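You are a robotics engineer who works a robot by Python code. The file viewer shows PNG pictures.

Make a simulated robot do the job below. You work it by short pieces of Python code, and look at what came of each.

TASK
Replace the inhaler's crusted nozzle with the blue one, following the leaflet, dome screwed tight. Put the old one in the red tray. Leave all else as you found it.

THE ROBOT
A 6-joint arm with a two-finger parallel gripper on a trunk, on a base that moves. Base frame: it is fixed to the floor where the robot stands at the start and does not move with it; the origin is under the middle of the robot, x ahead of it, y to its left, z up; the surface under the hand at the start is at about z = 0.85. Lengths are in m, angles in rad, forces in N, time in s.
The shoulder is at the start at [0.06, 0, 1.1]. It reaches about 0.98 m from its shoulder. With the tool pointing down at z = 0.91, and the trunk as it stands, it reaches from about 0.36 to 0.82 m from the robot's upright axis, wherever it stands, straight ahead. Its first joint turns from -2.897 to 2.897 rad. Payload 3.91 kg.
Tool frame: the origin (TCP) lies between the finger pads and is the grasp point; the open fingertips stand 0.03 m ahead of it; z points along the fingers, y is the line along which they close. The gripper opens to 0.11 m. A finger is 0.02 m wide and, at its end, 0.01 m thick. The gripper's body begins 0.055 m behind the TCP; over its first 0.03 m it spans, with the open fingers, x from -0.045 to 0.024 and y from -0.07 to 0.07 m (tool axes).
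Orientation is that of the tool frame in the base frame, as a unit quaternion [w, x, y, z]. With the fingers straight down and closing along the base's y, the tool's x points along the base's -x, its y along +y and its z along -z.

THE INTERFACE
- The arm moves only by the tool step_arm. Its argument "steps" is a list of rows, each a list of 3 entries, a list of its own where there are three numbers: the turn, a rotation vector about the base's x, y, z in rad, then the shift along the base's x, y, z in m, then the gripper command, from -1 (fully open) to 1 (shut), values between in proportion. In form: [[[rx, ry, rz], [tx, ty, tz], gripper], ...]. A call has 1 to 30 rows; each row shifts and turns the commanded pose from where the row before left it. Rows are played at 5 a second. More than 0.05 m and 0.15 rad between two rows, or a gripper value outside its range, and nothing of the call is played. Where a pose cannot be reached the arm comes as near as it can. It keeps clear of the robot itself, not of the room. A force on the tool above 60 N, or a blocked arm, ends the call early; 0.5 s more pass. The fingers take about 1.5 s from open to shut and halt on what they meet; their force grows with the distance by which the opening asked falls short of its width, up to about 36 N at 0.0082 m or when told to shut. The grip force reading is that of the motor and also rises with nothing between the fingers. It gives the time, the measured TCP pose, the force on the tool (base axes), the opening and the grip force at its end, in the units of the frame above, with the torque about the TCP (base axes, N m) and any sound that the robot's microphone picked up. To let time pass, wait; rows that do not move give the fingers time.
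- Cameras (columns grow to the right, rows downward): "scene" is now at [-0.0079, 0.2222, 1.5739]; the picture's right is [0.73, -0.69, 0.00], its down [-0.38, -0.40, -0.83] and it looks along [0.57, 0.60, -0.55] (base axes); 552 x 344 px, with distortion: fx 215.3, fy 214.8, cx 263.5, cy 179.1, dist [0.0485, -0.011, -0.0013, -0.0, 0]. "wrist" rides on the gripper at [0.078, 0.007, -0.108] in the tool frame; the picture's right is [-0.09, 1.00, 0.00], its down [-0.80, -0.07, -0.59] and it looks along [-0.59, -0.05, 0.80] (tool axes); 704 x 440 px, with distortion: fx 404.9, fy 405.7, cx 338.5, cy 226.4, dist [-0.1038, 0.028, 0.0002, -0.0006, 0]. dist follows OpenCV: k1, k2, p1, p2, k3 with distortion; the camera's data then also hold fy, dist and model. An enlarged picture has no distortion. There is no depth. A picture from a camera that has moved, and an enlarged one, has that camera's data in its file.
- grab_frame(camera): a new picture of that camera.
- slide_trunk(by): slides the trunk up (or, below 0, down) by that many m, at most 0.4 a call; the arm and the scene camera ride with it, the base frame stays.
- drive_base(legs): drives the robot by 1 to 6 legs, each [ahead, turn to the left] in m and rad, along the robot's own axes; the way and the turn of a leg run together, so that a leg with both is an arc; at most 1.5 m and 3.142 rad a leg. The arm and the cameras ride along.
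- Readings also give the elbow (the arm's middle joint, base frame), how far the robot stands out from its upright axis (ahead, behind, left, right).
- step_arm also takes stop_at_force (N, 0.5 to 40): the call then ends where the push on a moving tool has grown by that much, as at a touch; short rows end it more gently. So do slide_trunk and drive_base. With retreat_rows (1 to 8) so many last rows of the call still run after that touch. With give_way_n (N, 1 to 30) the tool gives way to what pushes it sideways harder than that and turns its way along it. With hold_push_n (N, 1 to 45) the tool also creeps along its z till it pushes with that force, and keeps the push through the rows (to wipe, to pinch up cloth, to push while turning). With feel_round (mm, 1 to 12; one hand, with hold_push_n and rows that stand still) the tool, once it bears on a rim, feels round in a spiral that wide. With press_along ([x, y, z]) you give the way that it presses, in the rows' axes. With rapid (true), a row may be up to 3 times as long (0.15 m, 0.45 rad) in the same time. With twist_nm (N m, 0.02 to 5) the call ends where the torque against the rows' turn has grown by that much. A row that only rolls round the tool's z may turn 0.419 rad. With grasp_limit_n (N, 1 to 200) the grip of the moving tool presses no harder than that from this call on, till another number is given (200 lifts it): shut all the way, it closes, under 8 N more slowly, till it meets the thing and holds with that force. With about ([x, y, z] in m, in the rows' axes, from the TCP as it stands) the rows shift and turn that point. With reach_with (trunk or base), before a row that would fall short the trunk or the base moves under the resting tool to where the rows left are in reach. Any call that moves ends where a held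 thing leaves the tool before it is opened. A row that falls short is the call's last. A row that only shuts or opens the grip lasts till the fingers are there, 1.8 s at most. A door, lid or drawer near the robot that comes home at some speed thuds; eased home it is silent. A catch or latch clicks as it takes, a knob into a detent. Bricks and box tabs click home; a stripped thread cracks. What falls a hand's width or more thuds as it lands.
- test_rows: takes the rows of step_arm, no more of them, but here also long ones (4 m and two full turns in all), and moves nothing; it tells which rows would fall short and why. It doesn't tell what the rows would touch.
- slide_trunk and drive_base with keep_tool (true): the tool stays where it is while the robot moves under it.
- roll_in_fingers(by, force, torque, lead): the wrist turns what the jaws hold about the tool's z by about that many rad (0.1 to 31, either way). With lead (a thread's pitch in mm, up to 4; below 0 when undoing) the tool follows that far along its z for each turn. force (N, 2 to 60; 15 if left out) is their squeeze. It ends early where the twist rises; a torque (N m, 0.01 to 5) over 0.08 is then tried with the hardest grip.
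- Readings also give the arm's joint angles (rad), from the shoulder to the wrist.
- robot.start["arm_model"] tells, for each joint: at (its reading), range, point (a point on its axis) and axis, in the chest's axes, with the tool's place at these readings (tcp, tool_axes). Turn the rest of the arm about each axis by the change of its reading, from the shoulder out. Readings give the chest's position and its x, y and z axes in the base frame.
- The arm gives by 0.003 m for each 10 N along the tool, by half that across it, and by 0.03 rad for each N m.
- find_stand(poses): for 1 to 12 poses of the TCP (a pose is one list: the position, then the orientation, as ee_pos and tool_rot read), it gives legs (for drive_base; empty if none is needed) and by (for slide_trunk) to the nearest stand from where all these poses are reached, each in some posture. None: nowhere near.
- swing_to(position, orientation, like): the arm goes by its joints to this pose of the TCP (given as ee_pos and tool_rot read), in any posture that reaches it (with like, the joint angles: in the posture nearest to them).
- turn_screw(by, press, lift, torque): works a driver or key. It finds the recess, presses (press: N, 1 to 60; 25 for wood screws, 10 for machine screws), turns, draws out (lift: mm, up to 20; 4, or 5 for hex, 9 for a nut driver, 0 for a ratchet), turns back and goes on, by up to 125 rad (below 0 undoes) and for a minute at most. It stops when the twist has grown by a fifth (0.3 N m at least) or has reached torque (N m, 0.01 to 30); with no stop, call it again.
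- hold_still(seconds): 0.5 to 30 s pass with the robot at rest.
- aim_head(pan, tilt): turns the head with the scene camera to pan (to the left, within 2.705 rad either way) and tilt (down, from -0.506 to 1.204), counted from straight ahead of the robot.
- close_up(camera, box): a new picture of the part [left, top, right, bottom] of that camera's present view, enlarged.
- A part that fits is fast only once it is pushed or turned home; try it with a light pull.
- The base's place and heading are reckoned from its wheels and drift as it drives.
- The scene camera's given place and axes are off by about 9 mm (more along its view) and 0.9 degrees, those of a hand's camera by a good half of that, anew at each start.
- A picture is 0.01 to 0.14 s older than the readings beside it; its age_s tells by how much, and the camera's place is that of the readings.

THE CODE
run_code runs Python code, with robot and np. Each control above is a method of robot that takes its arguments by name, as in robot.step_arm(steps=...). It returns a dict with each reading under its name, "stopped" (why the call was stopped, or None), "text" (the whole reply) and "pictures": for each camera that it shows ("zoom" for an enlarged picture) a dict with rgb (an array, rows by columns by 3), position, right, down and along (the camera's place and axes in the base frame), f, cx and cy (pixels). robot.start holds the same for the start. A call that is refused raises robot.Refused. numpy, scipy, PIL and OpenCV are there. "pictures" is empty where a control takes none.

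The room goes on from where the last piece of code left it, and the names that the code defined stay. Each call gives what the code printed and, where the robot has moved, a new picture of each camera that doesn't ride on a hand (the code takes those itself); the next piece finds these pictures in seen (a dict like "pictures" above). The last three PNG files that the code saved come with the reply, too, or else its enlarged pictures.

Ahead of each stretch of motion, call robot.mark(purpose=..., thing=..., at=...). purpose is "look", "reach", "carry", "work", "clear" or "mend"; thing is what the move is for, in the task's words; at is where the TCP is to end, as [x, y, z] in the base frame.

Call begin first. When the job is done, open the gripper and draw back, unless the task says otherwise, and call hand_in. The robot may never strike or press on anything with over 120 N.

Request:
begin()

```text
The code runs in /workdir/runs/start0.
t: 0.0
ee_pos: [0.423, 0.0252, 1.1731]
tool_rot: [0.0, 0.0, 1.0, -0.001]
ft_force: [-0.1, -0.5, 0.2]
wrist_torque: [-0.03, -0.02, -0.01]
gripper_width: 0.11
finger_force: 0.0
joint angles: [-0.07, -0.065, 0.0, 2.073, 0.0, 1.133, 0.07]
elbow: [0.0708, -0.0021, 1.5008]
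trunk travel left (down, up): [-0.525, 0.085]
robot x, y, heading: [-0.0018, 0.003, 0.002]
stands out: [0.467, 0.26, 0.286, 0.263]
chest position: [0.0003, -0.0012, 1.098]
chest axes: [[1.0, 0.0, 0.0], [0.0, 1.0, 0.0], [0.0, 0.0, 1.0]]
head pan, tilt: [0.812, 0.585]
at 0 s; pictures: scene
```

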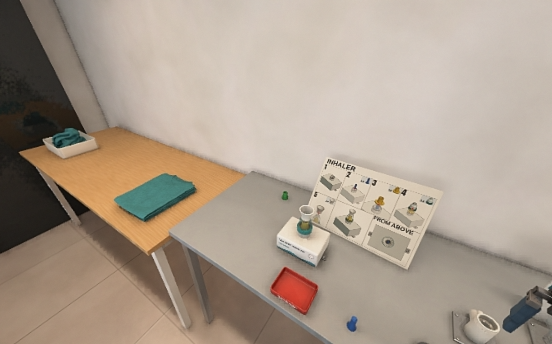

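```python
from PIL import Image
import json
print(robot.start.keys())
print(robot.start['arm_model'])
def save(p,name):
    Image.fromarray(p['rgb'].astype(np.uint8)).save(name)
r=robot.close_up(camera='scene',box=[305,150,450,275]); print(r['text']); save(r['pictures']['zoom'],'a.png')
r=robot.close_up(camera='scene',box=[255,180,375,335]); save(r['pictures']['zoom'],'b.png')
r=robot.grab_frame(camera='wrist'); print(r['text']); save(r['pictures']['wrist'],'c.png')
print({k:v for k,v in r['pictures']['wrist'].items() if k!='rgb'})
```

```text
dict_keys(['stopped', 'text', 't', 'ee_pos', 'tool_rot', 'ft_force', 'wrist_torque', 'gripper_width', 'finger_force', 'joint angles', 'elbow', 'trunk travel left (down, up)', 'robot x, y, heading', 'stands out', 'chest position', 'chest axes', 'head pan, tilt', 'pictures', 'arm_model'])
{'at': [-0.06964, -0.06458, 0.0, 2.07415, 0.0, 1.13202, 0.06964], 'range': [[-2.86234, 2.86234], [-1.46608, 2.05949], [0.0, 0.0], [0.03491, 2.56563], [-2.86234, 2.86234], [-2.00713, 2.00713], [-3.00197, 3.00197]], 'point': [[0.06, 0.0, -0.1598], [0.0599, 0.0, 0.0002], [0.0522, -0.0006, 0.1199], [0.0718, 0.0008, 0.4018], [0.1947, 0.0094, 0.3857], [0.422, 0.0252, 0.2788], [0.422, 0.0252, 0.2088]], 'axis': [[0.0, 0.0, -1.0], [-0.0696, 0.9976, 0.0], [0.0, 0.0, 0.0], [-0.0696, 0.9976, 0.0], [0.9031, 0.063, -0.4248], [-0.0697, 0.9976, 0.0], [0.0001, 0.0, -1.0]], 'slides': [False, False, False, False, False, False, False], 'tcp': [0.422, 0.0252, 0.0738], 'tool_axes': [[-1.0, 0.0, -0.0001], [0.0, 1.0, 0.0], [0.0001, 0.0, -1.0]]}
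2.79 times; it has an f, cx and cy of its own
taken
{'position': array([0.3438, 0.0314, 1.2832]), 'right': array([ 8.730e-02,  9.962e-01, -7.000e-04]), 'down': array([ 0.8017, -0.0698,  0.5936]), 'along': array([ 0.5913, -0.0524, -0.8047]), 'f': 404.9, 'cx': 338.5, 'cy': 226.4, 'fy': 405.7, 'dist': array([-0.1038,  0.028 ,  0.0002, -0.0006,  0.    ]), 'model': 'radial', 'age_s': 0.028}
at 0 s; pictures: a.png, b.png, c.png
```

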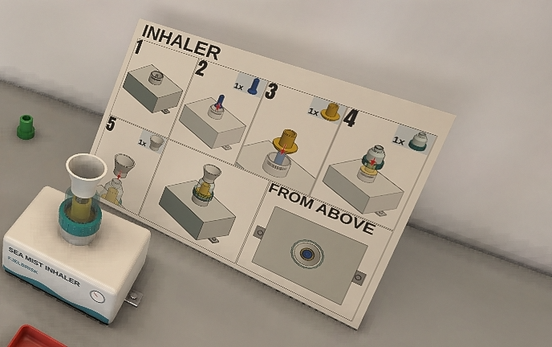

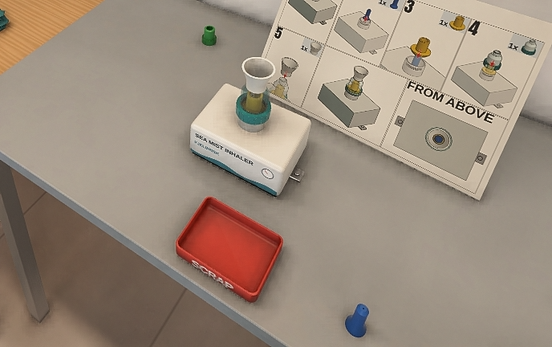

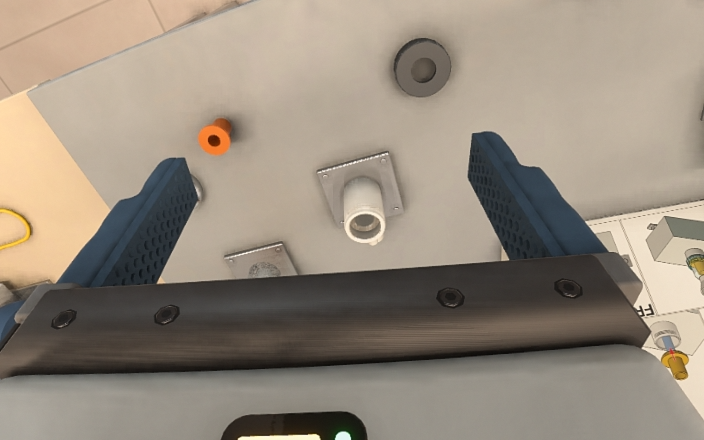

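```python
def zoom(cam,box,name,scale=2):
    r=robot.close_up(camera=cam,box=box); p=r['pictures']['zoom']
    im=Image.fromarray(p['rgb'].astype(np.uint8)); 
    if scale!=1: im=im.resize((int(im.width*scale),int(im.height*scale)),Image.LANCZOS)
    im.save(name); print(r['text'],p['rgb'].shape); return p
z1=zoom('scene',[312,155,388,212],'a.png')
z2=zoom('scene',[364,172,446,232],'b.png')
z3=zoom('scene',[275,195,365,270],'c.png')
print({k:v for k,v in z3.items() if k!='rgb'})
print({k:v for k,v in robot.start['pictures']['scene'].items() if k!='rgb'})
```

```text
6.09 times; it has an f, cx and cy of its own (347, 552, 3)
5.83 times; it has an f, cx and cy of its own (347, 552, 3)
4.64 times; it has an f, cx and cy of its own (347, 552, 3)
{'position': array([-0.0079,  0.2222,  1.5739]), 'right': array([ 0.7255, -0.6882,  0.    ]), 'down': array([-0.38  , -0.4006, -0.8337]), 'along': array([ 0.5738,  0.6049, -0.5522]), 'f': 999.6, 'cx': 16.1, 'cy': -73.6, 'age_s': 0.051}
{'position': array([-0.0079,  0.2222,  1.5739]), 'right': array([ 0.7255, -0.6882,  0.    ]), 'down': array([-0.38  , -0.4006, -0.8337]), 'along': array([ 0.5738,  0.6049, -0.5522]), 'f': 215.3, 'cx': 263.5, 'cy': 179.1, 'fy': 214.8, 'dist': array([ 0.0485, -0.011 , -0.0013, -0.    ,  0.    ]), 'model': 'radial', 'age_s': 0.051}
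at 0 s; pictures: a.png, b.png, c.png
```

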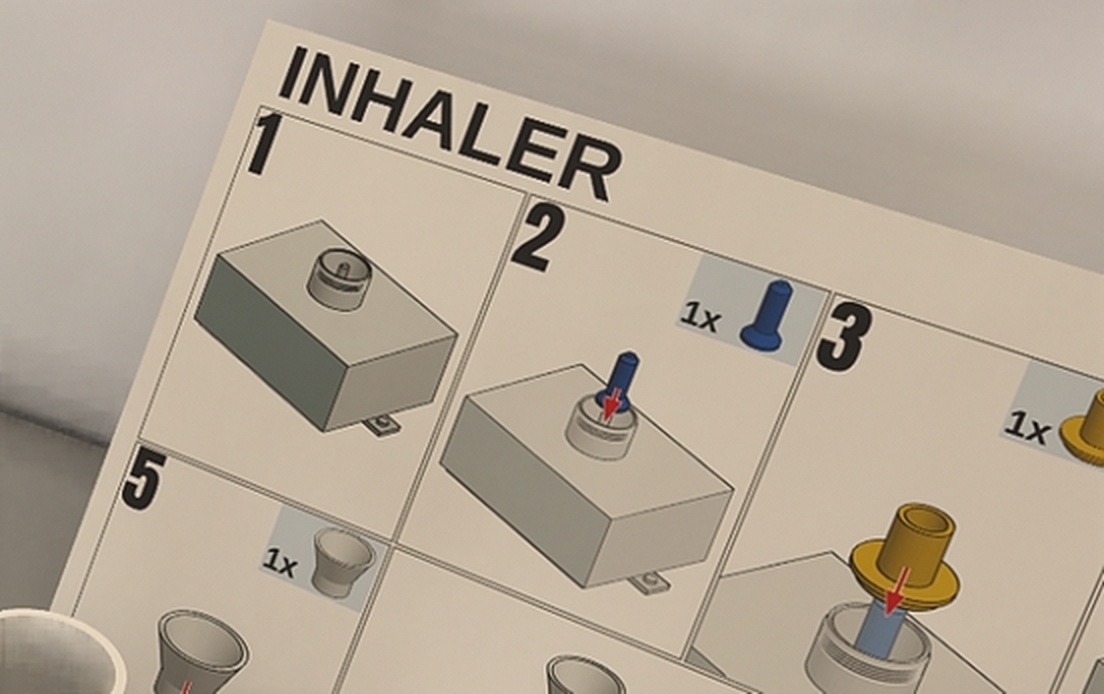

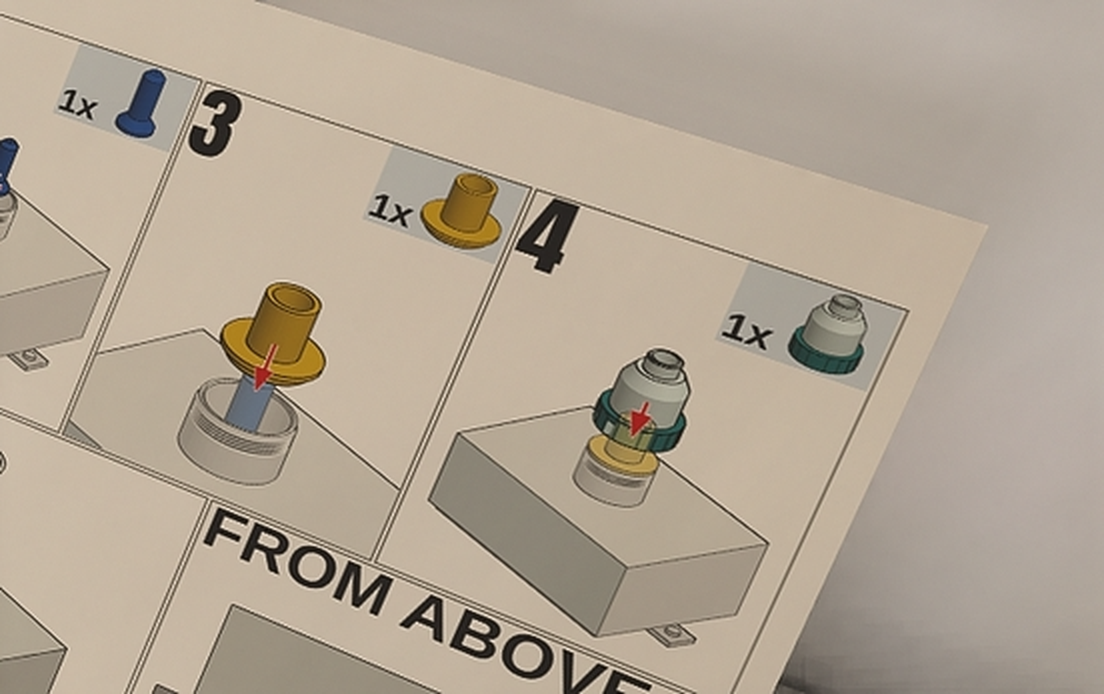

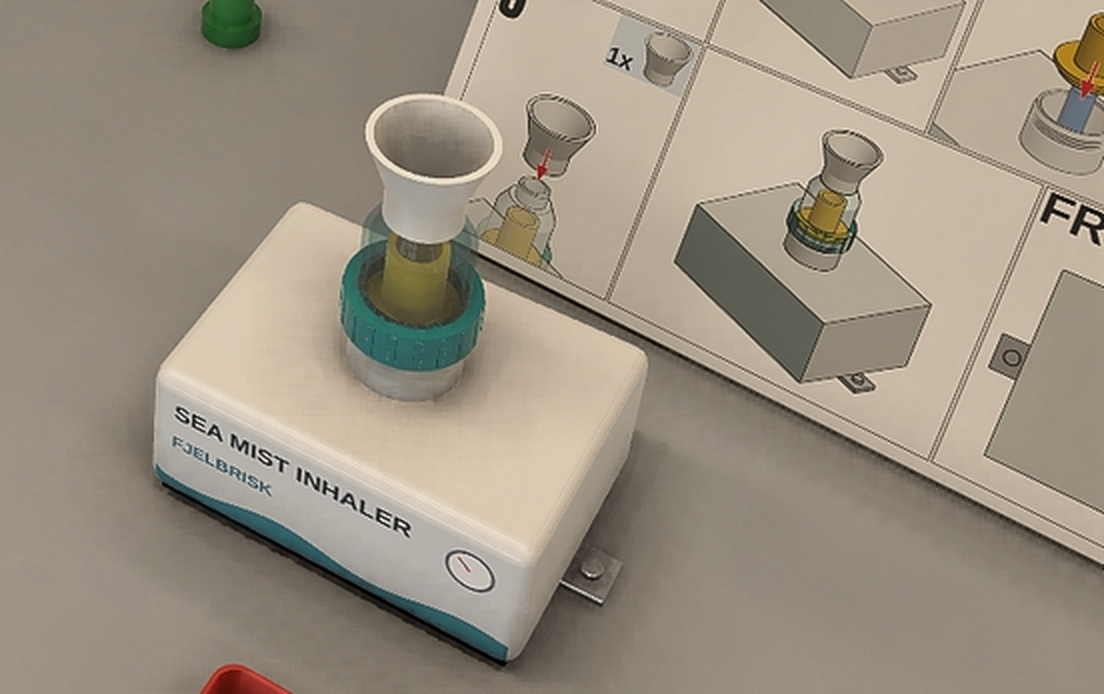

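```python
import cv2
from scipy.spatial.transform import Rotation as Rot
np.set_printoptions(precision=4,suppress=True)
def ray(p,u,v):
    if 'dist' in p and p['dist'] is not None:
        K=np.array([[p['f'],0,p['cx']],[0,p.get('fy',p['f']),p['cy']],[0,0,1]])
        x,y=cv2.undistortPointsIter(np.array([[[u,v]]],float),K,np.array(p['dist'],float),None,None,(3,50,1e-9))[0,0]
    else:
        x=(u-p['cx'])/p['f']; y=(v-p['cy'])/p['f']
    d=np.array(p['along'])+x*np.array(p['right'])+y*np.array(p['down'])
    return np.array(p['position'],float),d/np.linalg.norm(d)
def onz(p,u,v,z):
    o,d=ray(p,u,v); return o+d*(z-o[2])/d[2]
def proj(p,X):
    X=np.atleast_2d(X)-np.array(p['position'])
    c=np.stack([X@np.array(p['right']),X@np.array(p['down']),X@np.array(p['along'])],1)
    x=c[:,0]/c[:,2]; y=c[:,1]/c[:,2]
    if 'dist' in p and p['dist'] is not None:
        k1,k2,p1,p2,k3=p['dist']; r2=x*x+y*y; g=1+k1*r2+k2*r2**2+k3*r2**3
        x,y=x*g+2*p1*x*y+p2*(r2+2*x*x), y*g+p1*(r2+2*y*y)+2*p2*x*y
    return np.stack([p['f']*x+p['cx'],p.get('fy',p['f'])*y+p['cy']],1)
S0=robot.start['pictures']['scene']
for n,(u,v) in dict(blue=(351,328),green=(285,198),tray=(294,292),tl=(169,232),tb=(252,172),tf=(325,343),leafL=(408,270),base_fr=(316,266),base_fl=(277,245),tab=(324,258)).items():
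    print(n,onz(S0,u,v,0.85))
print(onz(z3,508/2,662/2,0.85),onz(z3,160/2,486/2,0.85))
z4=zoom('scene',[335,305,370,340],'a.png')
z5=zoom('scene',[440,250,552,344],'b.png')
z6=zoom('scene',[285,198,325,245],'c.png')
```

```text
blue [0.3836 0.2612 0.85  ]
green [0.7012 0.802  0.85  ]
tray [0.3431 0.4428 0.85  ]
tl [0.1512 0.9944 0.85  ]
tb [0.7477 1.1258 0.85  ]
tf [0.296  0.2927 0.85  ]
leafL [0.7116 0.2125 0.85  ]
base_fr [0.4792 0.4491 0.85  ]
base_fl [0.4432 0.6163 0.85  ]
tab [0.5312 0.4482 0.85  ]
[0.4743 0.4492 0.85  ] [0.4354 0.6071 0.85  ]
10.19 times; it has an f, cx and cy of its own (347, 552, 3)
3.80 times; it has an f, cx and cy of its own (347, 552, 3)
7.39 times; it has an f, cx and cy of its own (347, 552, 3)
at 0 s; pictures: a.png, b.png, c.png
```

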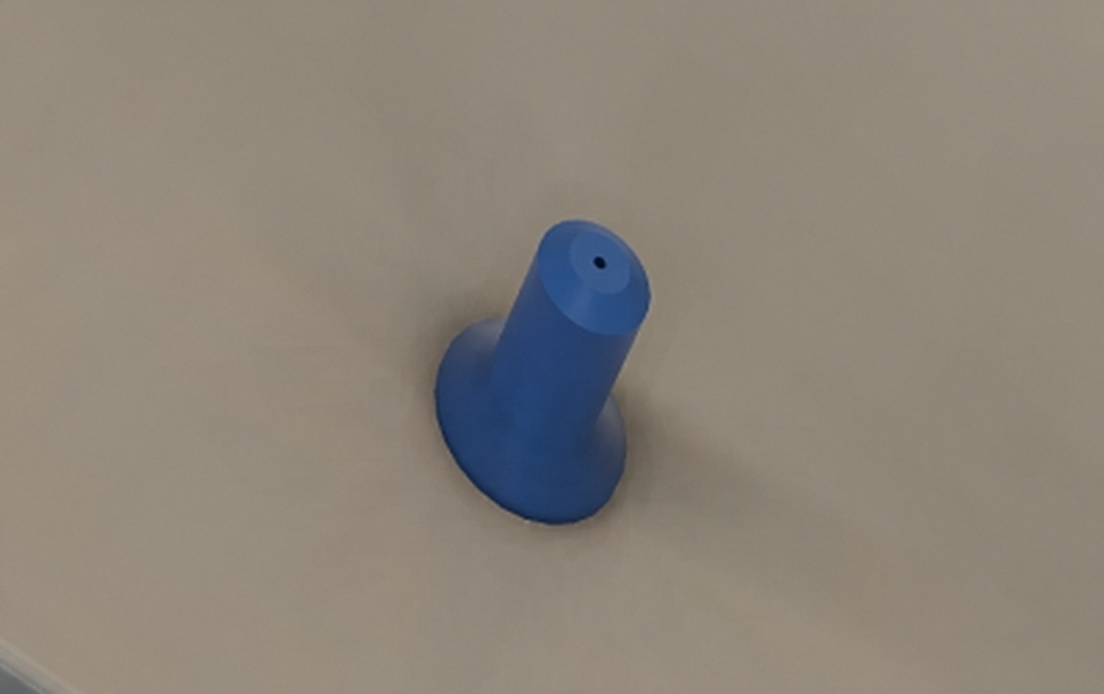

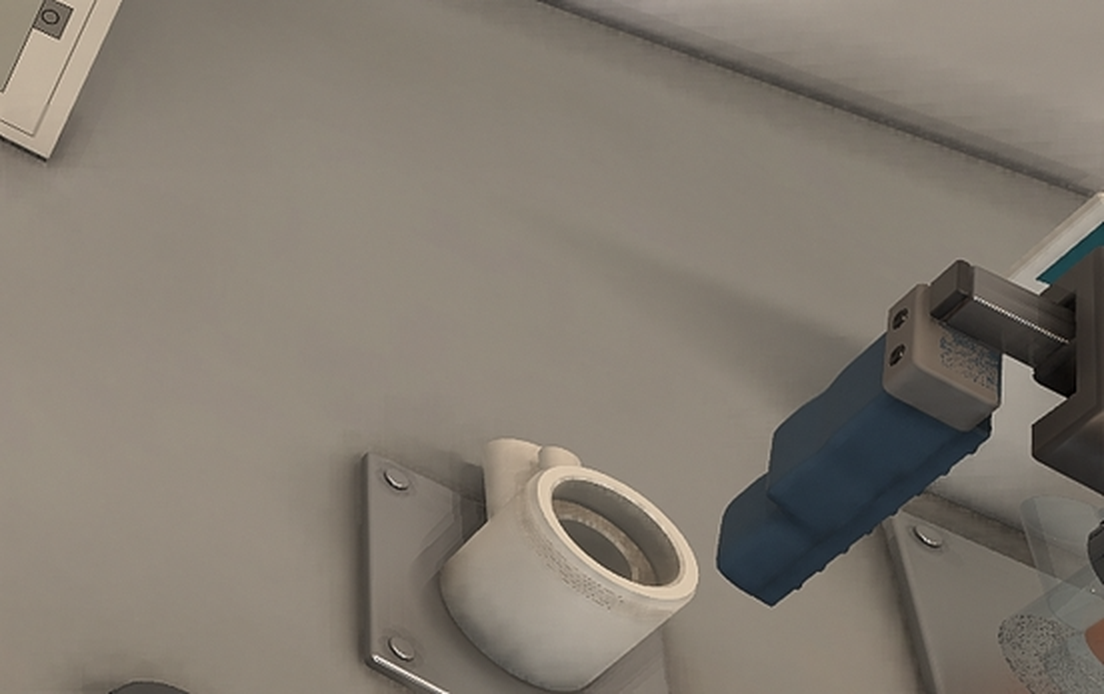

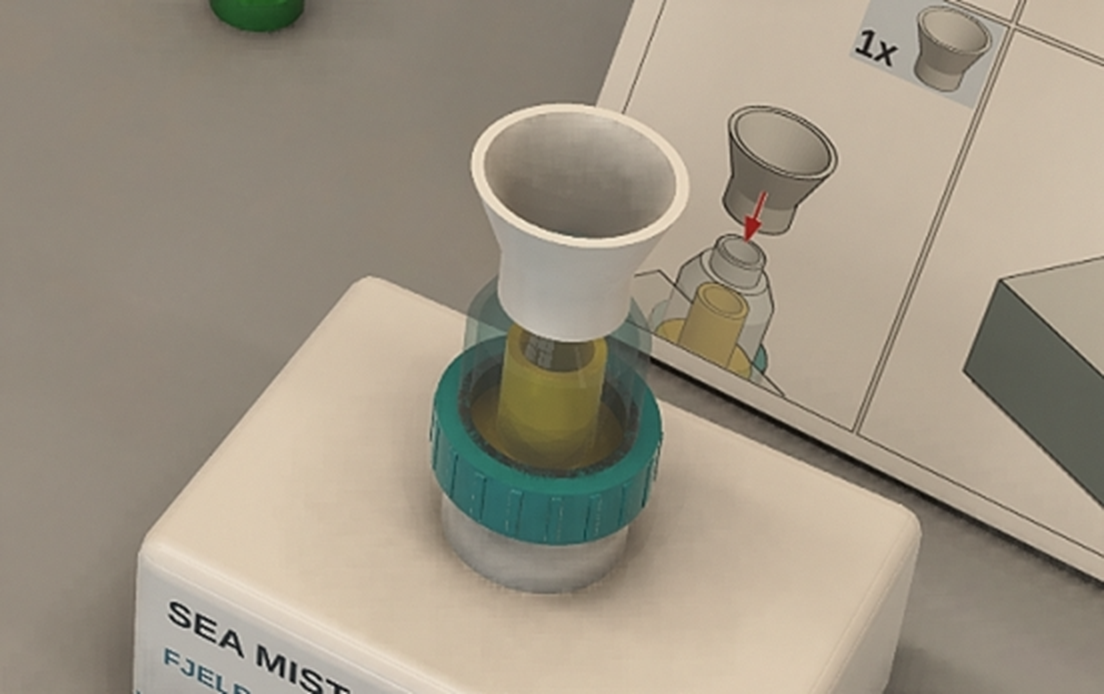

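```python
from scipy.optimize import least_squares
def vert(p,u,v,xy):
    o,d=ray(p,u,v); t=((np.array(xy[:2])-o[:2])@d[:2])/(d[:2]@d[:2]); return o+t*d
# box corners
A=onz(z3,510/2,664/2,0.85); B=onz(z3,156/2,486/2,0.85)
print(A,B,vert(z3,528/2,556/2,A),vert(z3,155/2,370/2,B))
for h in (0.92,0.925):
    C=[onz(z3,u/2,v/2,h) for u,v in [(528,560),(153,372),(298,197),(653,352)]]
    print(h,np.array(C),np.mean(C,0))
    print('cup base',onz(z6,535/2,522/2,h))
ax=onz(z6,535/2,522/2,0.922)
for n,(u,v) in dict(mtop=(580,175),mbot=(564,292),ringtop=(548,412),ringbot=(543,462)).items():
    print(n,vert(z6,u/2,v/2,ax))
def sz(p,px,X): return px/2/p['f']*((X-p['position'])@p['along'])
print('mouth top',sz(z6,218,np.r_[ax[:2],1.04]),'neck',sz(z6,134,np.r_[ax[:2],1.01]),'ring',sz(z6,232,np.r_[ax[:2],0.96]),'cup',sz(z6,186,np.r_[ax[:2],0.93]),'dome',sz(z6,188,np.r_[ax[:2],0.99]),'baffle',sz(z6,104,np.r_[ax[:2],0.99]))
b=onz(z4,531/2,423/2,0.85); print('blue',b,vert(z4,599/2,263/2,b))
for u,v in [(408,270),(443,191),(329,157)]: print(ray(S0,u,v))
print(onz(z3,1104/2,565/2,0.85),onz(z3,490/2,255/2,0.85))
z7=zoom('scene',[262,258,328,322],'a.png')
z8=zoom('scene',[355,205,425,275],'b.png')
```

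```text
[0.4742 0.4481 0.85  ] [0.4341 0.6083 0.85  ] [0.4733 0.4498 0.9177] [0.4321 0.6106 0.9242]
0.92 [[0.4701 0.448  0.92  ]
 [0.4335 0.6129 0.92  ]
 [0.5606 0.6399 0.92  ]
 [0.5977 0.4726 0.92  ]] [0.5155 0.5433 0.92  ]
cup base [0.5185 0.5443 0.92  ]
0.925 [[0.4665 0.4463 0.925 ]
 [0.4302 0.6099 0.925 ]
 [0.5562 0.6367 0.925 ]
 [0.5931 0.4707 0.925 ]] [0.5115 0.5409 0.925 ]
cup base [0.5144 0.5418 0.925 ]
mtop [0.516  0.5446 1.0452]
mbot [0.5162 0.5444 1.0058]
ringtop [0.5164 0.544  0.9632]
ringbot [0.5167 0.5435 0.9448]
mouth top 0.05413459863737573 neck 0.03397302088553355 ring 0.060832009930397 cup 0.0497388364145914 dome 0.048316146584942196 baffle 0.02672808108954249
blue [0.3887 0.2623 0.85  ] [0.3886 0.2631 0.8978]
(array([-0.0079,  0.2222,  1.5739]), array([ 0.7049, -0.0095, -0.7092]))
(array([-0.0079,  0.2222,  1.5739]), array([ 0.8858,  0.0189, -0.4638]))
(array([-0.0079,  0.2222,  1.5739]), array([ 0.7927,  0.4168, -0.4448]))
[0.6974 0.3017 0.85  ] [0.6592 0.5909 0.85  ]
5.54 times; it has an f, cx and cy of its own (347, 552, 3)
5.01 times; it has an f, cx and cy of its own (347, 552, 3)
at 0 s; pictures: a.png, b.png
```

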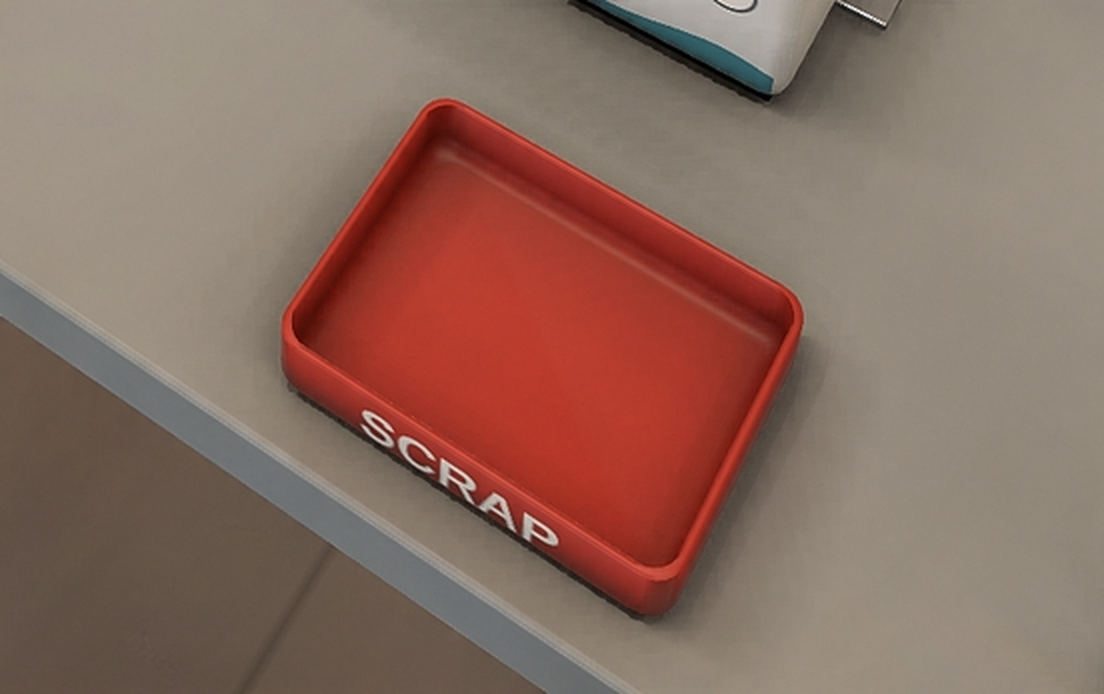

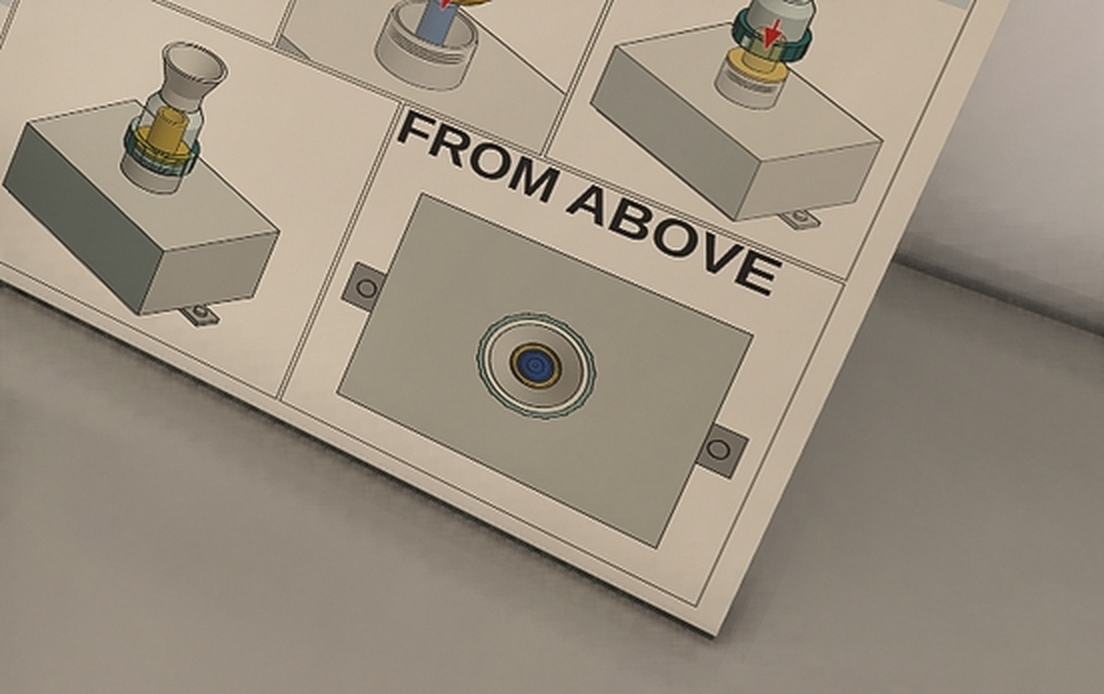

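```python
state=dict(robot.start); LOG=[]
def G(w): return float(np.clip(1-2*w/0.11,-1,1))
def Rq(q): return Rot.from_quat([q[1],q[2],q[3],q[0]])
R0=Rot.from_matrix(np.diag([-1.,1,-1]))
def Ry(yaw): return Rot.from_rotvec([0,0,yaw])*R0
def yaw_of(q):
    m=(Rq(q)*R0.inv()).as_matrix(); return np.arctan2(m[1,0],m[0,0])
gcur=-1.0
def show(r):
    e=(Rq(r['tool_rot'])*R0.inv()); zt=Rq(r['tool_rot']).as_matrix()[:,2]
    print('t',r['t'],'pos',np.array(r['ee_pos']),'yaw %.3f'%yaw_of(r['tool_rot']),'z',zt[:2],'F',r['ft_force'],'T',r['wrist_torque'],'w',r['gripper_width'],'ff',r['finger_force'],'stop',r['stopped'])
    ex=[l for l in r['text'].split('\n') if not l.split(':')[0] in ('t','ee_pos','tool_rot','ft_force','wrist_torque','gripper_width','finger_force','joint angles','elbow','trunk travel left (down, up)','robot x, y, heading','stands out','chest position','chest axes','head pan, tilt')]
    if ex: print('   ',' | '.join(ex))
def upd(r):
    global state; state=r; LOG.append({k:v for k,v in r.items() if k!='pictures'}); show(r); return r
def plan(pts,yaw=None,g=None,v=0.035,rad=0.04,gspan=(0,1),start=None,nmin=2):
    P=[np.array(state['ee_pos'] if start is None else start,float)]+[np.array(p,float) for p in pts]
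    C=[P[0]]
    for i in range(1,len(P)-1):
        a,b,c=P[i-1],P[i],P[i+1]; r1=min(rad,np.linalg.norm(b-a)*0.5); r2=min(rad,np.linalg.norm(c-b)*0.5)
        s=b+(a-b)/np.linalg.norm(a-b)*r1; e=b+(c-b)/np.linalg.norm(c-b)*r2
        for t in np.linspace(0,1,12): C.append((1-t)**2*s+2*t*(1-t)*b+t*t*e)
    C.append(P[-1]); C=np.array(C); L=np.r_[0,np.cumsum(np.linalg.norm(np.diff(C,axis=0),axis=1))]
    rv=np.zeros(3) if yaw is None else (Ry(yaw)*Rq(state['tool_rot']).inv()).as_rotvec()
    n=int(max(nmin,np.ceil(L[-1]/v)+2,np.ceil(np.linalg.norm(rv)/0.12)+2)); n=min(n,30)
    w=np.minimum(1,np.minimum(np.arange(n)+1,n-np.arange(n))/3.0); s=np.r_[0,np.cumsum(w)]/w.sum()
    Q=np.stack([np.interp(s*L[-1],L,C[:,k]) for k in range(3)],1)
    g1=gcur if g is None else g
    rows=[]
    for i in range(n):
        f=np.clip((s[i+1]-gspan[0])/(gspan[1]-gspan[0]),0,1)
        rows.append([(rv*(s[i+1]-s[i])).tolist(),(Q[i+1]-Q[i]).tolist(),float(gcur+(g1-gcur)*f)])
    return rows
def run(rows,**kw):
    global gcur
    r=robot.step_arm(steps=rows,**kw); gcur=rows[-1][2]; return upd(r)
def go(pts,yaw=None,g=None,v=0.035,rad=0.04,gspan=(0,1),nmin=2,**kw): return run(plan(pts,yaw,g,v,rad,gspan,nmin=nmin),**kw)
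def still(n,g=None): return [[[0,0,0],[0,0,0],gcur if g is None else g]]*n
PIC={}
def wpic(name,fn=None,scale=1.5):
    p=robot.grab_frame(camera='wrist')['pictures']['wrist']; p['tcp']=np.array(state['ee_pos']); p['q']=np.array(state['tool_rot']); p['w']=state['gripper_width']; PIC[name]=p
    if fn:
        im=Image.fromarray(p['rgb'].astype(np.uint8)); im.resize((int(im.width*scale),int(im.height*scale)),Image.LANCZOS).save(fn)
    return p
def zpic(name,cam,box,fn=None,scale=None):
    p=robot.close_up(camera=cam,box=[int(b) for b in box])['pictures']['zoom']; p['tcp']=np.array(state['ee_pos']); p['q']=np.array(state['tool_rot']); p['w']=state['gripper_width']; PIC[name]=p
    scale=scale or (2 if cam=='scene' else 1.5); p['scale']=scale
    if fn:
        im=Image.fromarray(p['rgb'].astype(np.uint8)); im.resize((int(im.width*scale),int(im.height*scale)),Image.LANCZOS).save(fn)
    return p
print([onz(z7,u/2,v/2,0.875) for u,v in [(440,92),(810,305),(672,590),(278,335)]])
print(robot.test_rows(steps=[[[0,0,0],[0.094,0.519,-0.05],-1],[[0,0,0],[0,0,-0.15],-1],[[0,0,0],[0,0,0.15],-1],[[0,0,0],[0.1,-0.2,0],-1],[[0,0,0],[0,0,-0.23],-1],[[0,0,0],[-0.23,-0.08,0],-1]])['text'])
wpic('start')
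zpic('f0L','wrist',[130,130,250,290],'a.png'); zpic('f0R','wrist',[440,110,560,270],'b.png')
```

```text
[array([0.3794, 0.5181, 0.875 ]), array([0.4065, 0.3917, 0.875 ]), array([0.3101, 0.3705, 0.875 ]), array([0.2823, 0.4965, 0.875 ])]
every row is in reach
at 0 s; pictures: scene, a.png, b.png
```

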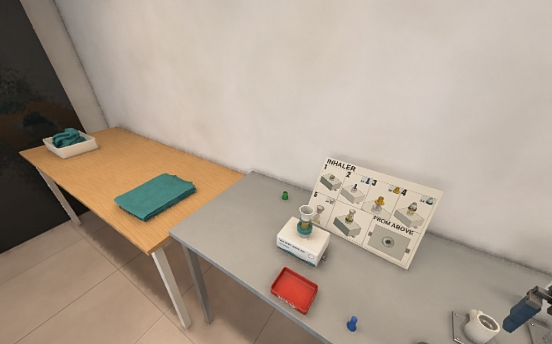

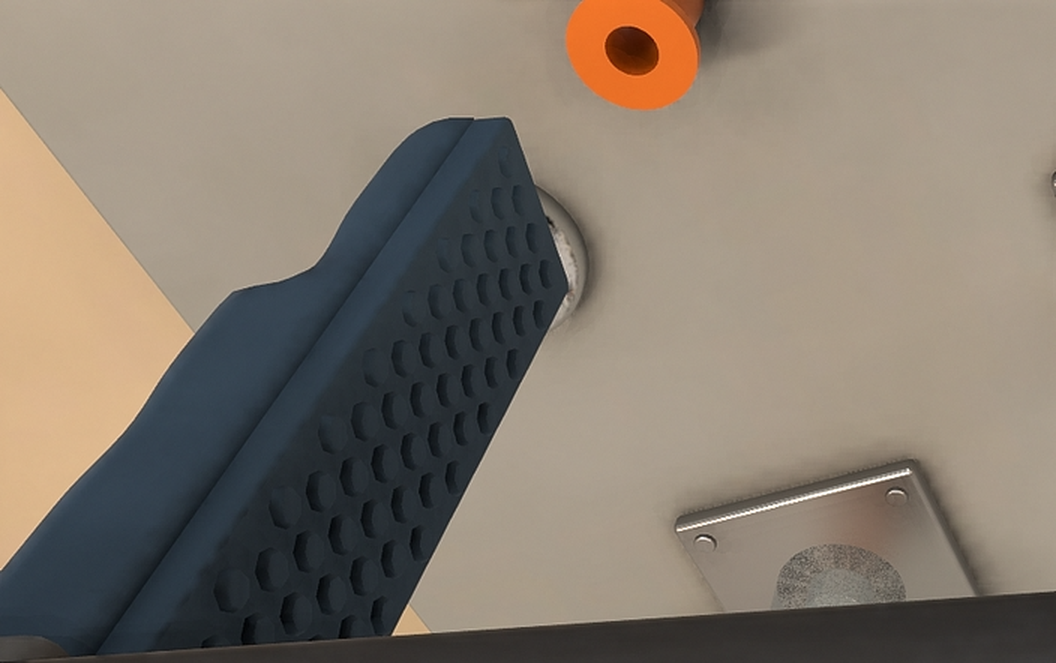

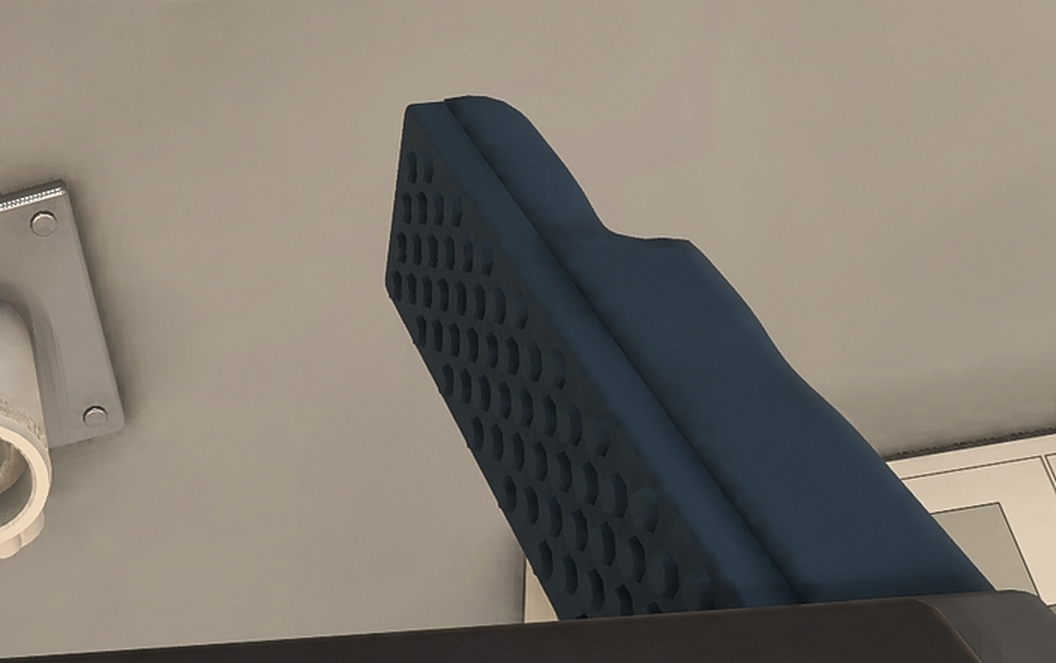

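```python
def tool2base(p,X): return p['tcp']+Rq(p['q']).apply(X)
for n,s in (('f0L',-1),('f0R',1)):
    p=PIC[n]; print(n,proj(p,tool2base(p,[[0.01,s*0.055,0.03],[-0.01,s*0.055,0.03]]))*1.5, p['f'],p['cx'],p['cy'])
robot.mark(purpose='reach',thing='mouthpiece',at=[0.517,0.544,1.055])
go([[0.49,0.44,1.15]],yaw=0,g=G(0.085),v=0.045)
wpic('a1','a.png')
```

```text
f0L [[569.342  157.0843]
 [626.203  328.9817]] 1085.8 759.7 266.4
f0R [[448.3069 149.5157]
 [423.1904 332.7311]] 1078.0 -91.1 321.8
t 3.2 pos [0.4886 0.4388 1.1532] yaw -0.002 z [-0.    -0.002] F [0.4, -0.4, 0.2] T [0.02, 0.01, 0.01] w 0.085 ff 0.0 stop None
    joints allow a turn about the tool's z of: [2.094, -3.665]
at 3 s; pictures: scene, a.png
```

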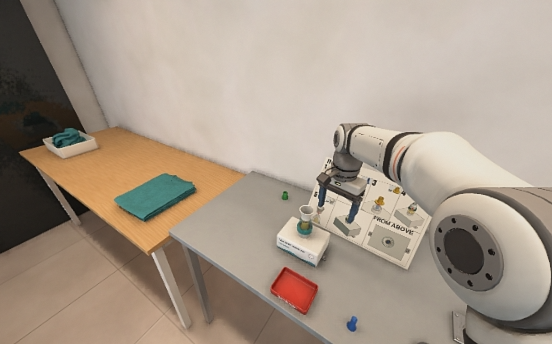

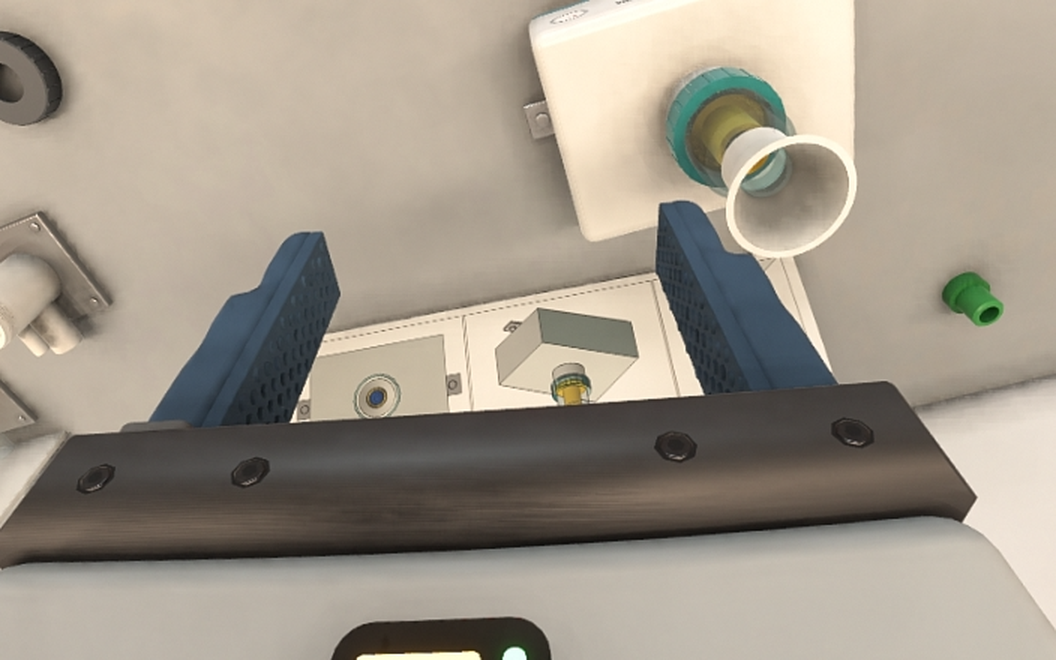

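```python
zpic('m1','wrist',[425,35,605,185],'a.png')
zpic('f1L','wrist',[165,140,265,215],'b.png'); zpic('f1R','wrist',[400,120,500,195],'c.png')
zpic('s1','scene',[285,165,385,245])
```

```text
at 3 s; pictures: a.png, b.png, c.png
```

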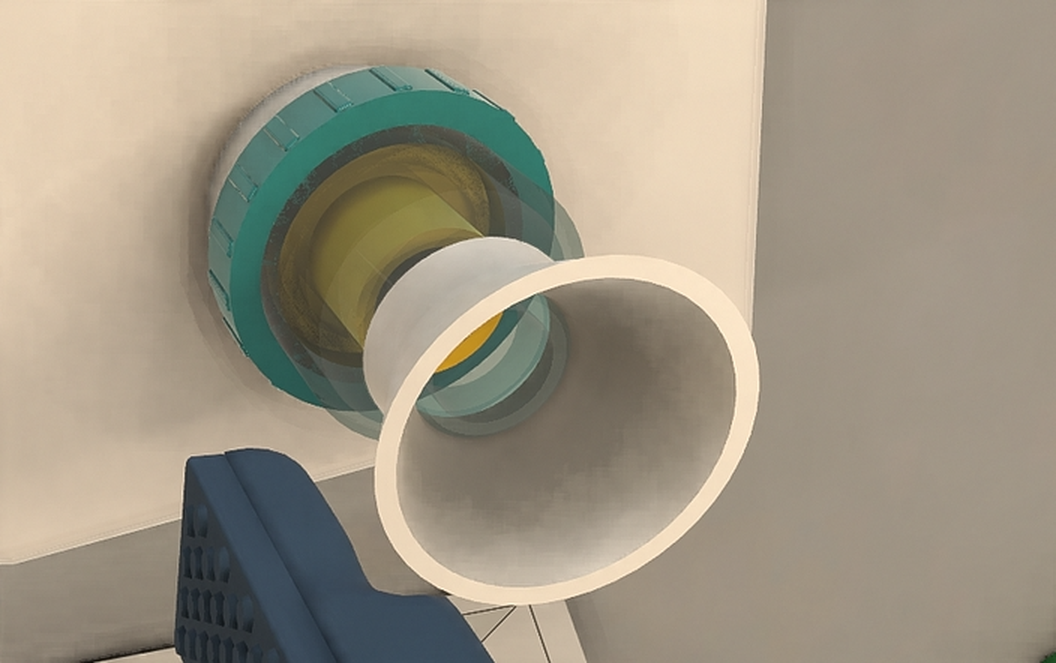

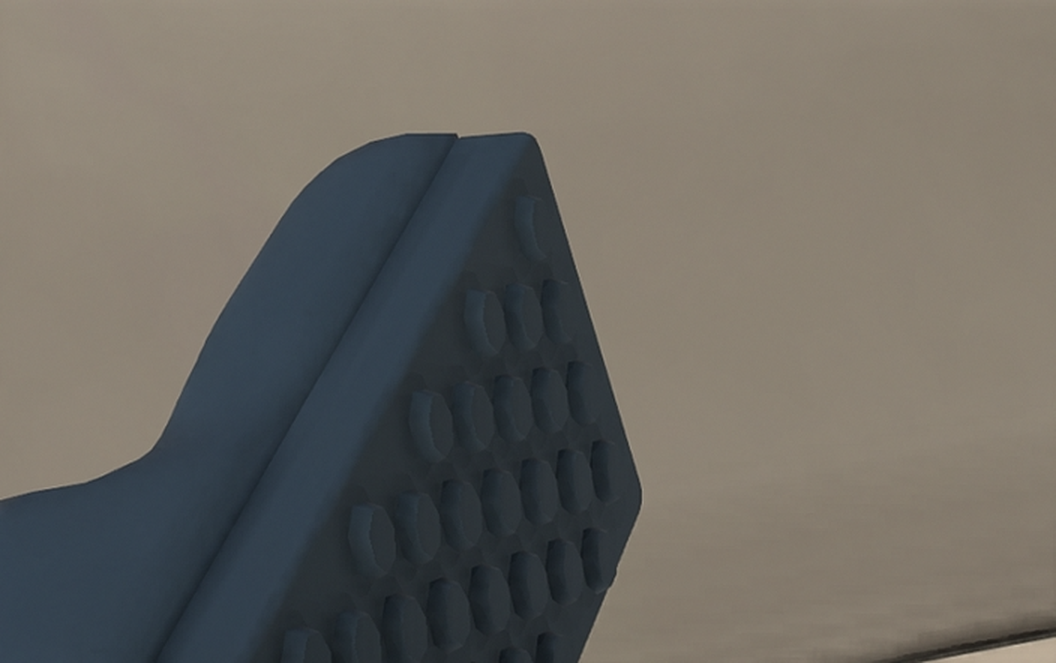

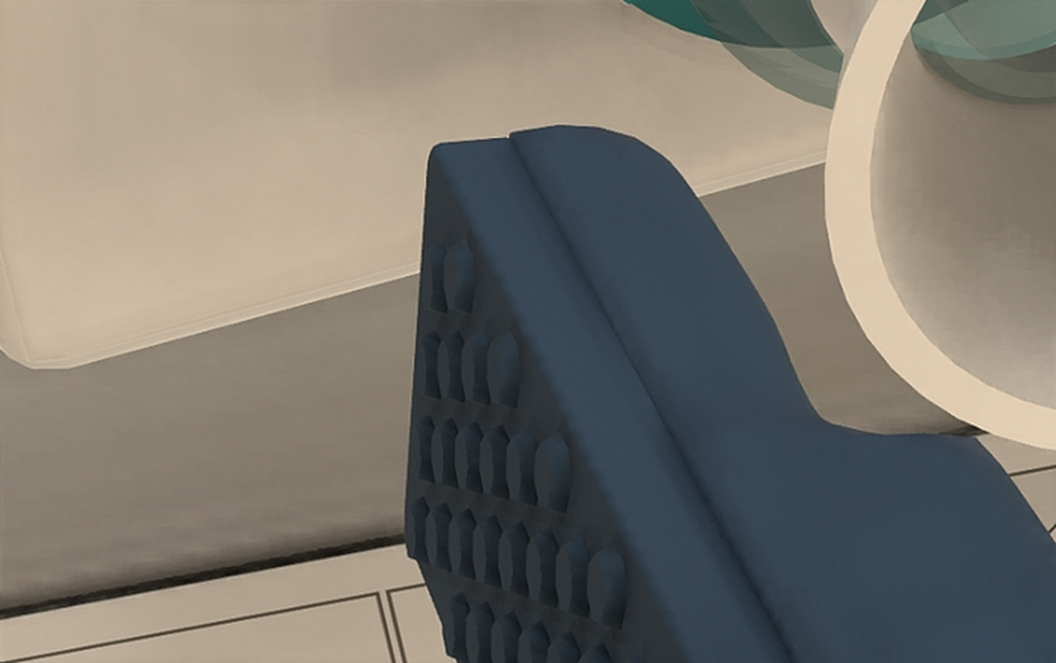

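```python
from scipy.ndimage import map_coordinates, gaussian_filter
CW=np.zeros(6); CS=np.zeros(6)   # corrections: shift, rotvec (camera axes)
def iswrist(p): return 'tcp' in p and np.linalg.norm(np.array(p['position'])-p['tcp'])<0.2
def cor(p,cw=None,cs=None):
    c=(CW if cw is None else cw) if iswrist(p) else (CS if cs is None else cs)
    M=np.stack([p['right'],p['down'],p['along']],1); q={k:v for k,v in p.items()}
    q['position']=np.array(p['position'])+M@c[:3]; M2=M@Rot.from_rotvec(c[3:]).as_matrix()
    q['right'],q['down'],q['along']=M2.T; return q
def px(p,uv): return (np.array(uv,float)+0.5)/p.get('scale',2)-0.5
def rays(p,uv):
    uv=np.atleast_2d(uv); x=(uv[:,0]-p['cx'])/p['f']; y=(uv[:,1]-p['cy'])/p['f']
    return np.array(p['position']),np.array(p['along'])+x[:,None]*np.array(p['right'])+y[:,None]*np.array(p['down'])
def circ_res(p,uv,c,r):
    o,d=rays(p,uv); t=(c[2]-o[2])/d[:,2]; X=o+d*t[:,None]
    return (np.hypot(X[:,0]-c[0],X[:,1]-c[1])-r)/t*p['f']
def snap(p,uv,win=4,n=None):
    # refine hand-picked outline points: fit an ellipse, search the colour edge along its normals
    uv=px(p,uv); (cx,cy),(a,b),ang=cv2.fitEllipse(uv.astype(np.float32)); ang=np.radians(ang)
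    Rm=np.array([[np.cos(ang),-np.sin(ang)],[np.sin(ang),np.cos(ang)]]); l=(uv-[cx,cy])@Rm
    nn=(l/np.array([a*a,b*b]))@Rm.T; nn/=np.linalg.norm(nn,axis=1)[:,None]
    im=gaussian_filter(p['rgb'].astype(float),(0.7,0.7,0)); out=[]; s=np.arange(-win,win+.01,0.1)
    for q,nv in zip(uv,nn):
        tv=np.array([-nv[1],nv[0]]); pr=0
        for k in (-2,-1,0,1,2):
            L=q+s[:,None]*nv+k*tv
            pr=pr+np.stack([map_coordinates(im[...,c],[L[:,1],L[:,0]],order=3,mode='nearest',prefilter=False) for c in range(3)],1)
        g=np.linalg.norm(np.gradient(pr,axis=0),axis=1); out.append(q+s[np.argmax(g)]*nv)
    return np.array(out)
for n,p in (('z6',z6),('z3',z3),('z4',z4),('z7',z7)): p['scale']=2; PIC[n]=p
OBS=[] # (picture, circle name, points)
def add(n,c,uv,win=3): OBS.append((n,c,snap(PIC[n],uv,win) if win else px(PIC[n],uv)))
add('m1','rim_o',[(620,254),(700,275),(745,322),(759,385),(735,480),(670,555),(590,594),(520,603),(430,582),(383,530),(375,480),(392,400),(450,325),(520,278)])
add('m1','rim_i',[(615,278),(690,298),(727,340),(736,392),(712,475),(655,542),(585,577),(520,587),(445,570),(405,525),(397,475),(412,408),(470,335),(540,293)])
add('m1','ring_t',[(230,290),(245,222),(290,155),(350,108),(420,90),(490,103),(540,152),(554,195),(245,355),(280,393)],0)
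add('z6','rim_o',[(472,165),(490,128),(530,107),(575,103),(630,115),(672,146),(689,186),(672,222),(630,243),(585,247),(530,234),(488,202)])
add('z6','rim_i',[(484,166),(500,134),(535,116),(575,111),(625,122),(662,150),(677,185),(662,216),(625,235),(585,239),(535,227),(498,199)],2)
add('z6','ring_t',[(433,402),(445,370),(440,435),(470,468),(510,487),(560,494),(610,484),(648,458),(662,425)],0)
FING=[('f0L',-1,(512,117),(569,290)),('f0R',1,(407,103),(386,289)),('f1L',-1,(535,131),(643,499)),('f1R',1,(430,143),(404,528))]
CIR={'rim_o':['zrim',0.027],'rim_i':['zrim',0.024],'ring_t':['zring',0.03]}
ZZ={'zrim':1.045,'zring':0.963}; AX=np.array([0.517,0.544]); EXTRA=[]
def solve(verbose=True):
    global CW,CS,AX,FP
    cn=[c for c in CIR if any(o[1]==c for o in OBS)]; zn=sorted({CIR[c][0] for c in cn})
    x0=np.r_[CW,CS,AX,[0,0,0],[ZZ[z] for z in zn],[CIR[c][1] for c in cn]]
    def un(x): return x[:6],x[6:12],x[12:14],x[14:17],dict(zip(zn,x[17:17+len(zn)])),dict(zip(cn,x[17+len(zn):]))
    def parts(x):
        cw,cs,ax,fp,zz,rr=un(x); R=[]
        for n,c,uv in OBS:
            p=cor(PIC[n],cw,cs); R.append((n+':'+c,circ_res(p,uv,np.r_[ax,zz[CIR[c][0]]],rr[c])/1.0))
        for n,s,a,b in FING:
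            p=cor(PIC[n],cw,cs); y=s*(p['w']/2+fp[0])
            R.append((n,(proj(p,tool2base(p,[[0.01+fp[1],y,0.03+fp[2]],[-0.01-fp[1],y,0.03+fp[2]]]))-px(p,[a,b])).ravel()/1.5))
        for f in EXTRA: R.append(('x',f(cw,cs,ax,zz,rr)))
        R.append(('prior',np.r_[cw[:3]/0.004,cw[3:]/0.008,cs[:3]/0.007,cs[3:]/0.012,(fp-[0.0005,0,0])/[0.0007,0.0007,0.0005]]))
        return R
    s=least_squares(lambda x:np.concatenate([r for _,r in parts(x)]),x0,x_scale=0.001,loss='soft_l1',f_scale=2)
    CW,CS,AX,FP,zz,rr=un(s.x); ZZ.update(zz)
    for c in cn: CIR[c][1]=rr[c]
    sd=np.sqrt(np.diag(np.linalg.inv(s.jac.T@s.jac)))
    if verbose:
        print('CW',CW,'CS',CS,'FP',FP); print('AX',AX,'sd',sd[12:14]); print({k:round(v,4) for k,v in zz.items()},sd[17:17+len(zn)]); print({k:round(2*v,4) for k,v in rr.items()})
        print({n:round(float(np.sqrt(np.mean(r**2))),2) for n,r in parts(s.x)})
solve()
```

```text
CW [ 0.0015  0.0043 -0.0059  0.0007  0.0029  0.0027] CS [-0.0028  0.002   0.0008  0.0072 -0.0058  0.    ] FP [ 0.002  -0.      0.0001]
AX [0.519  0.5567] sd [0.0024 0.0015]
{'zrim': np.float64(1.0418), 'zring': np.float64(0.9592)} [0.0048 0.0058]
{'rim_o': np.float64(0.054), 'rim_i': np.float64(0.0476), 'ring_t': np.float64(0.0594)}
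{'m1:rim_o': 0.71, 'm1:rim_i': 0.2, 'm1:ring_t': 0.93, 'z6:rim_o': 0.25, 'z6:rim_i': 0.22, 'z6:ring_t': 1.18, 'f0L': 12.38, 'f0R': 6.46, 'f1L': 1.03, 'f1R': 0.92, 'prior': 0.77}
at 3 s; pictures: none, as the robot has not moved
```

```python
for n,s,a,b in FING:
    p=PIC[n]; print(n,p['w'],p['scale'],p['f'])
    for uv in (a,b):
        o,d=ray(p,*px(p,uv)); Ri=Rq(p['q']).inv(); o=Ri.apply(o-p['tcp']); d=Ri.apply(d); print('   ',o,o+d*(0.03-o[2])/d[2])
```

```text
f0L 0.11 1.5 1085.8
    [ 0.0792  0.006  -0.1101] [ 0.0147 -0.0592  0.03  ]
    [ 0.0792  0.006  -0.1101] [-0.0048 -0.0595  0.03  ]
f0R 0.11 1.5 1078.0
    [ 0.0792  0.006  -0.1101] [0.015  0.0506 0.03  ]
    [ 0.0792  0.006  -0.1101] [-0.0045  0.0507  0.03  ]
f1L 0.085 1.5 2327.8
    [ 0.0772  0.0089 -0.1086] [ 0.0131 -0.0437  0.03  ]
    [ 0.0772  0.0089 -0.1086] [-0.0059 -0.0437  0.03  ]
f1R 0.085 1.5 2311.2
    [ 0.0772  0.0089 -0.1086] [0.0133 0.0408 0.03  ]
    [ 0.0772  0.0089 -0.1086] [-0.0056  0.0408  0.03  ]
at 3 s; pictures: none, as the robot has not moved
```

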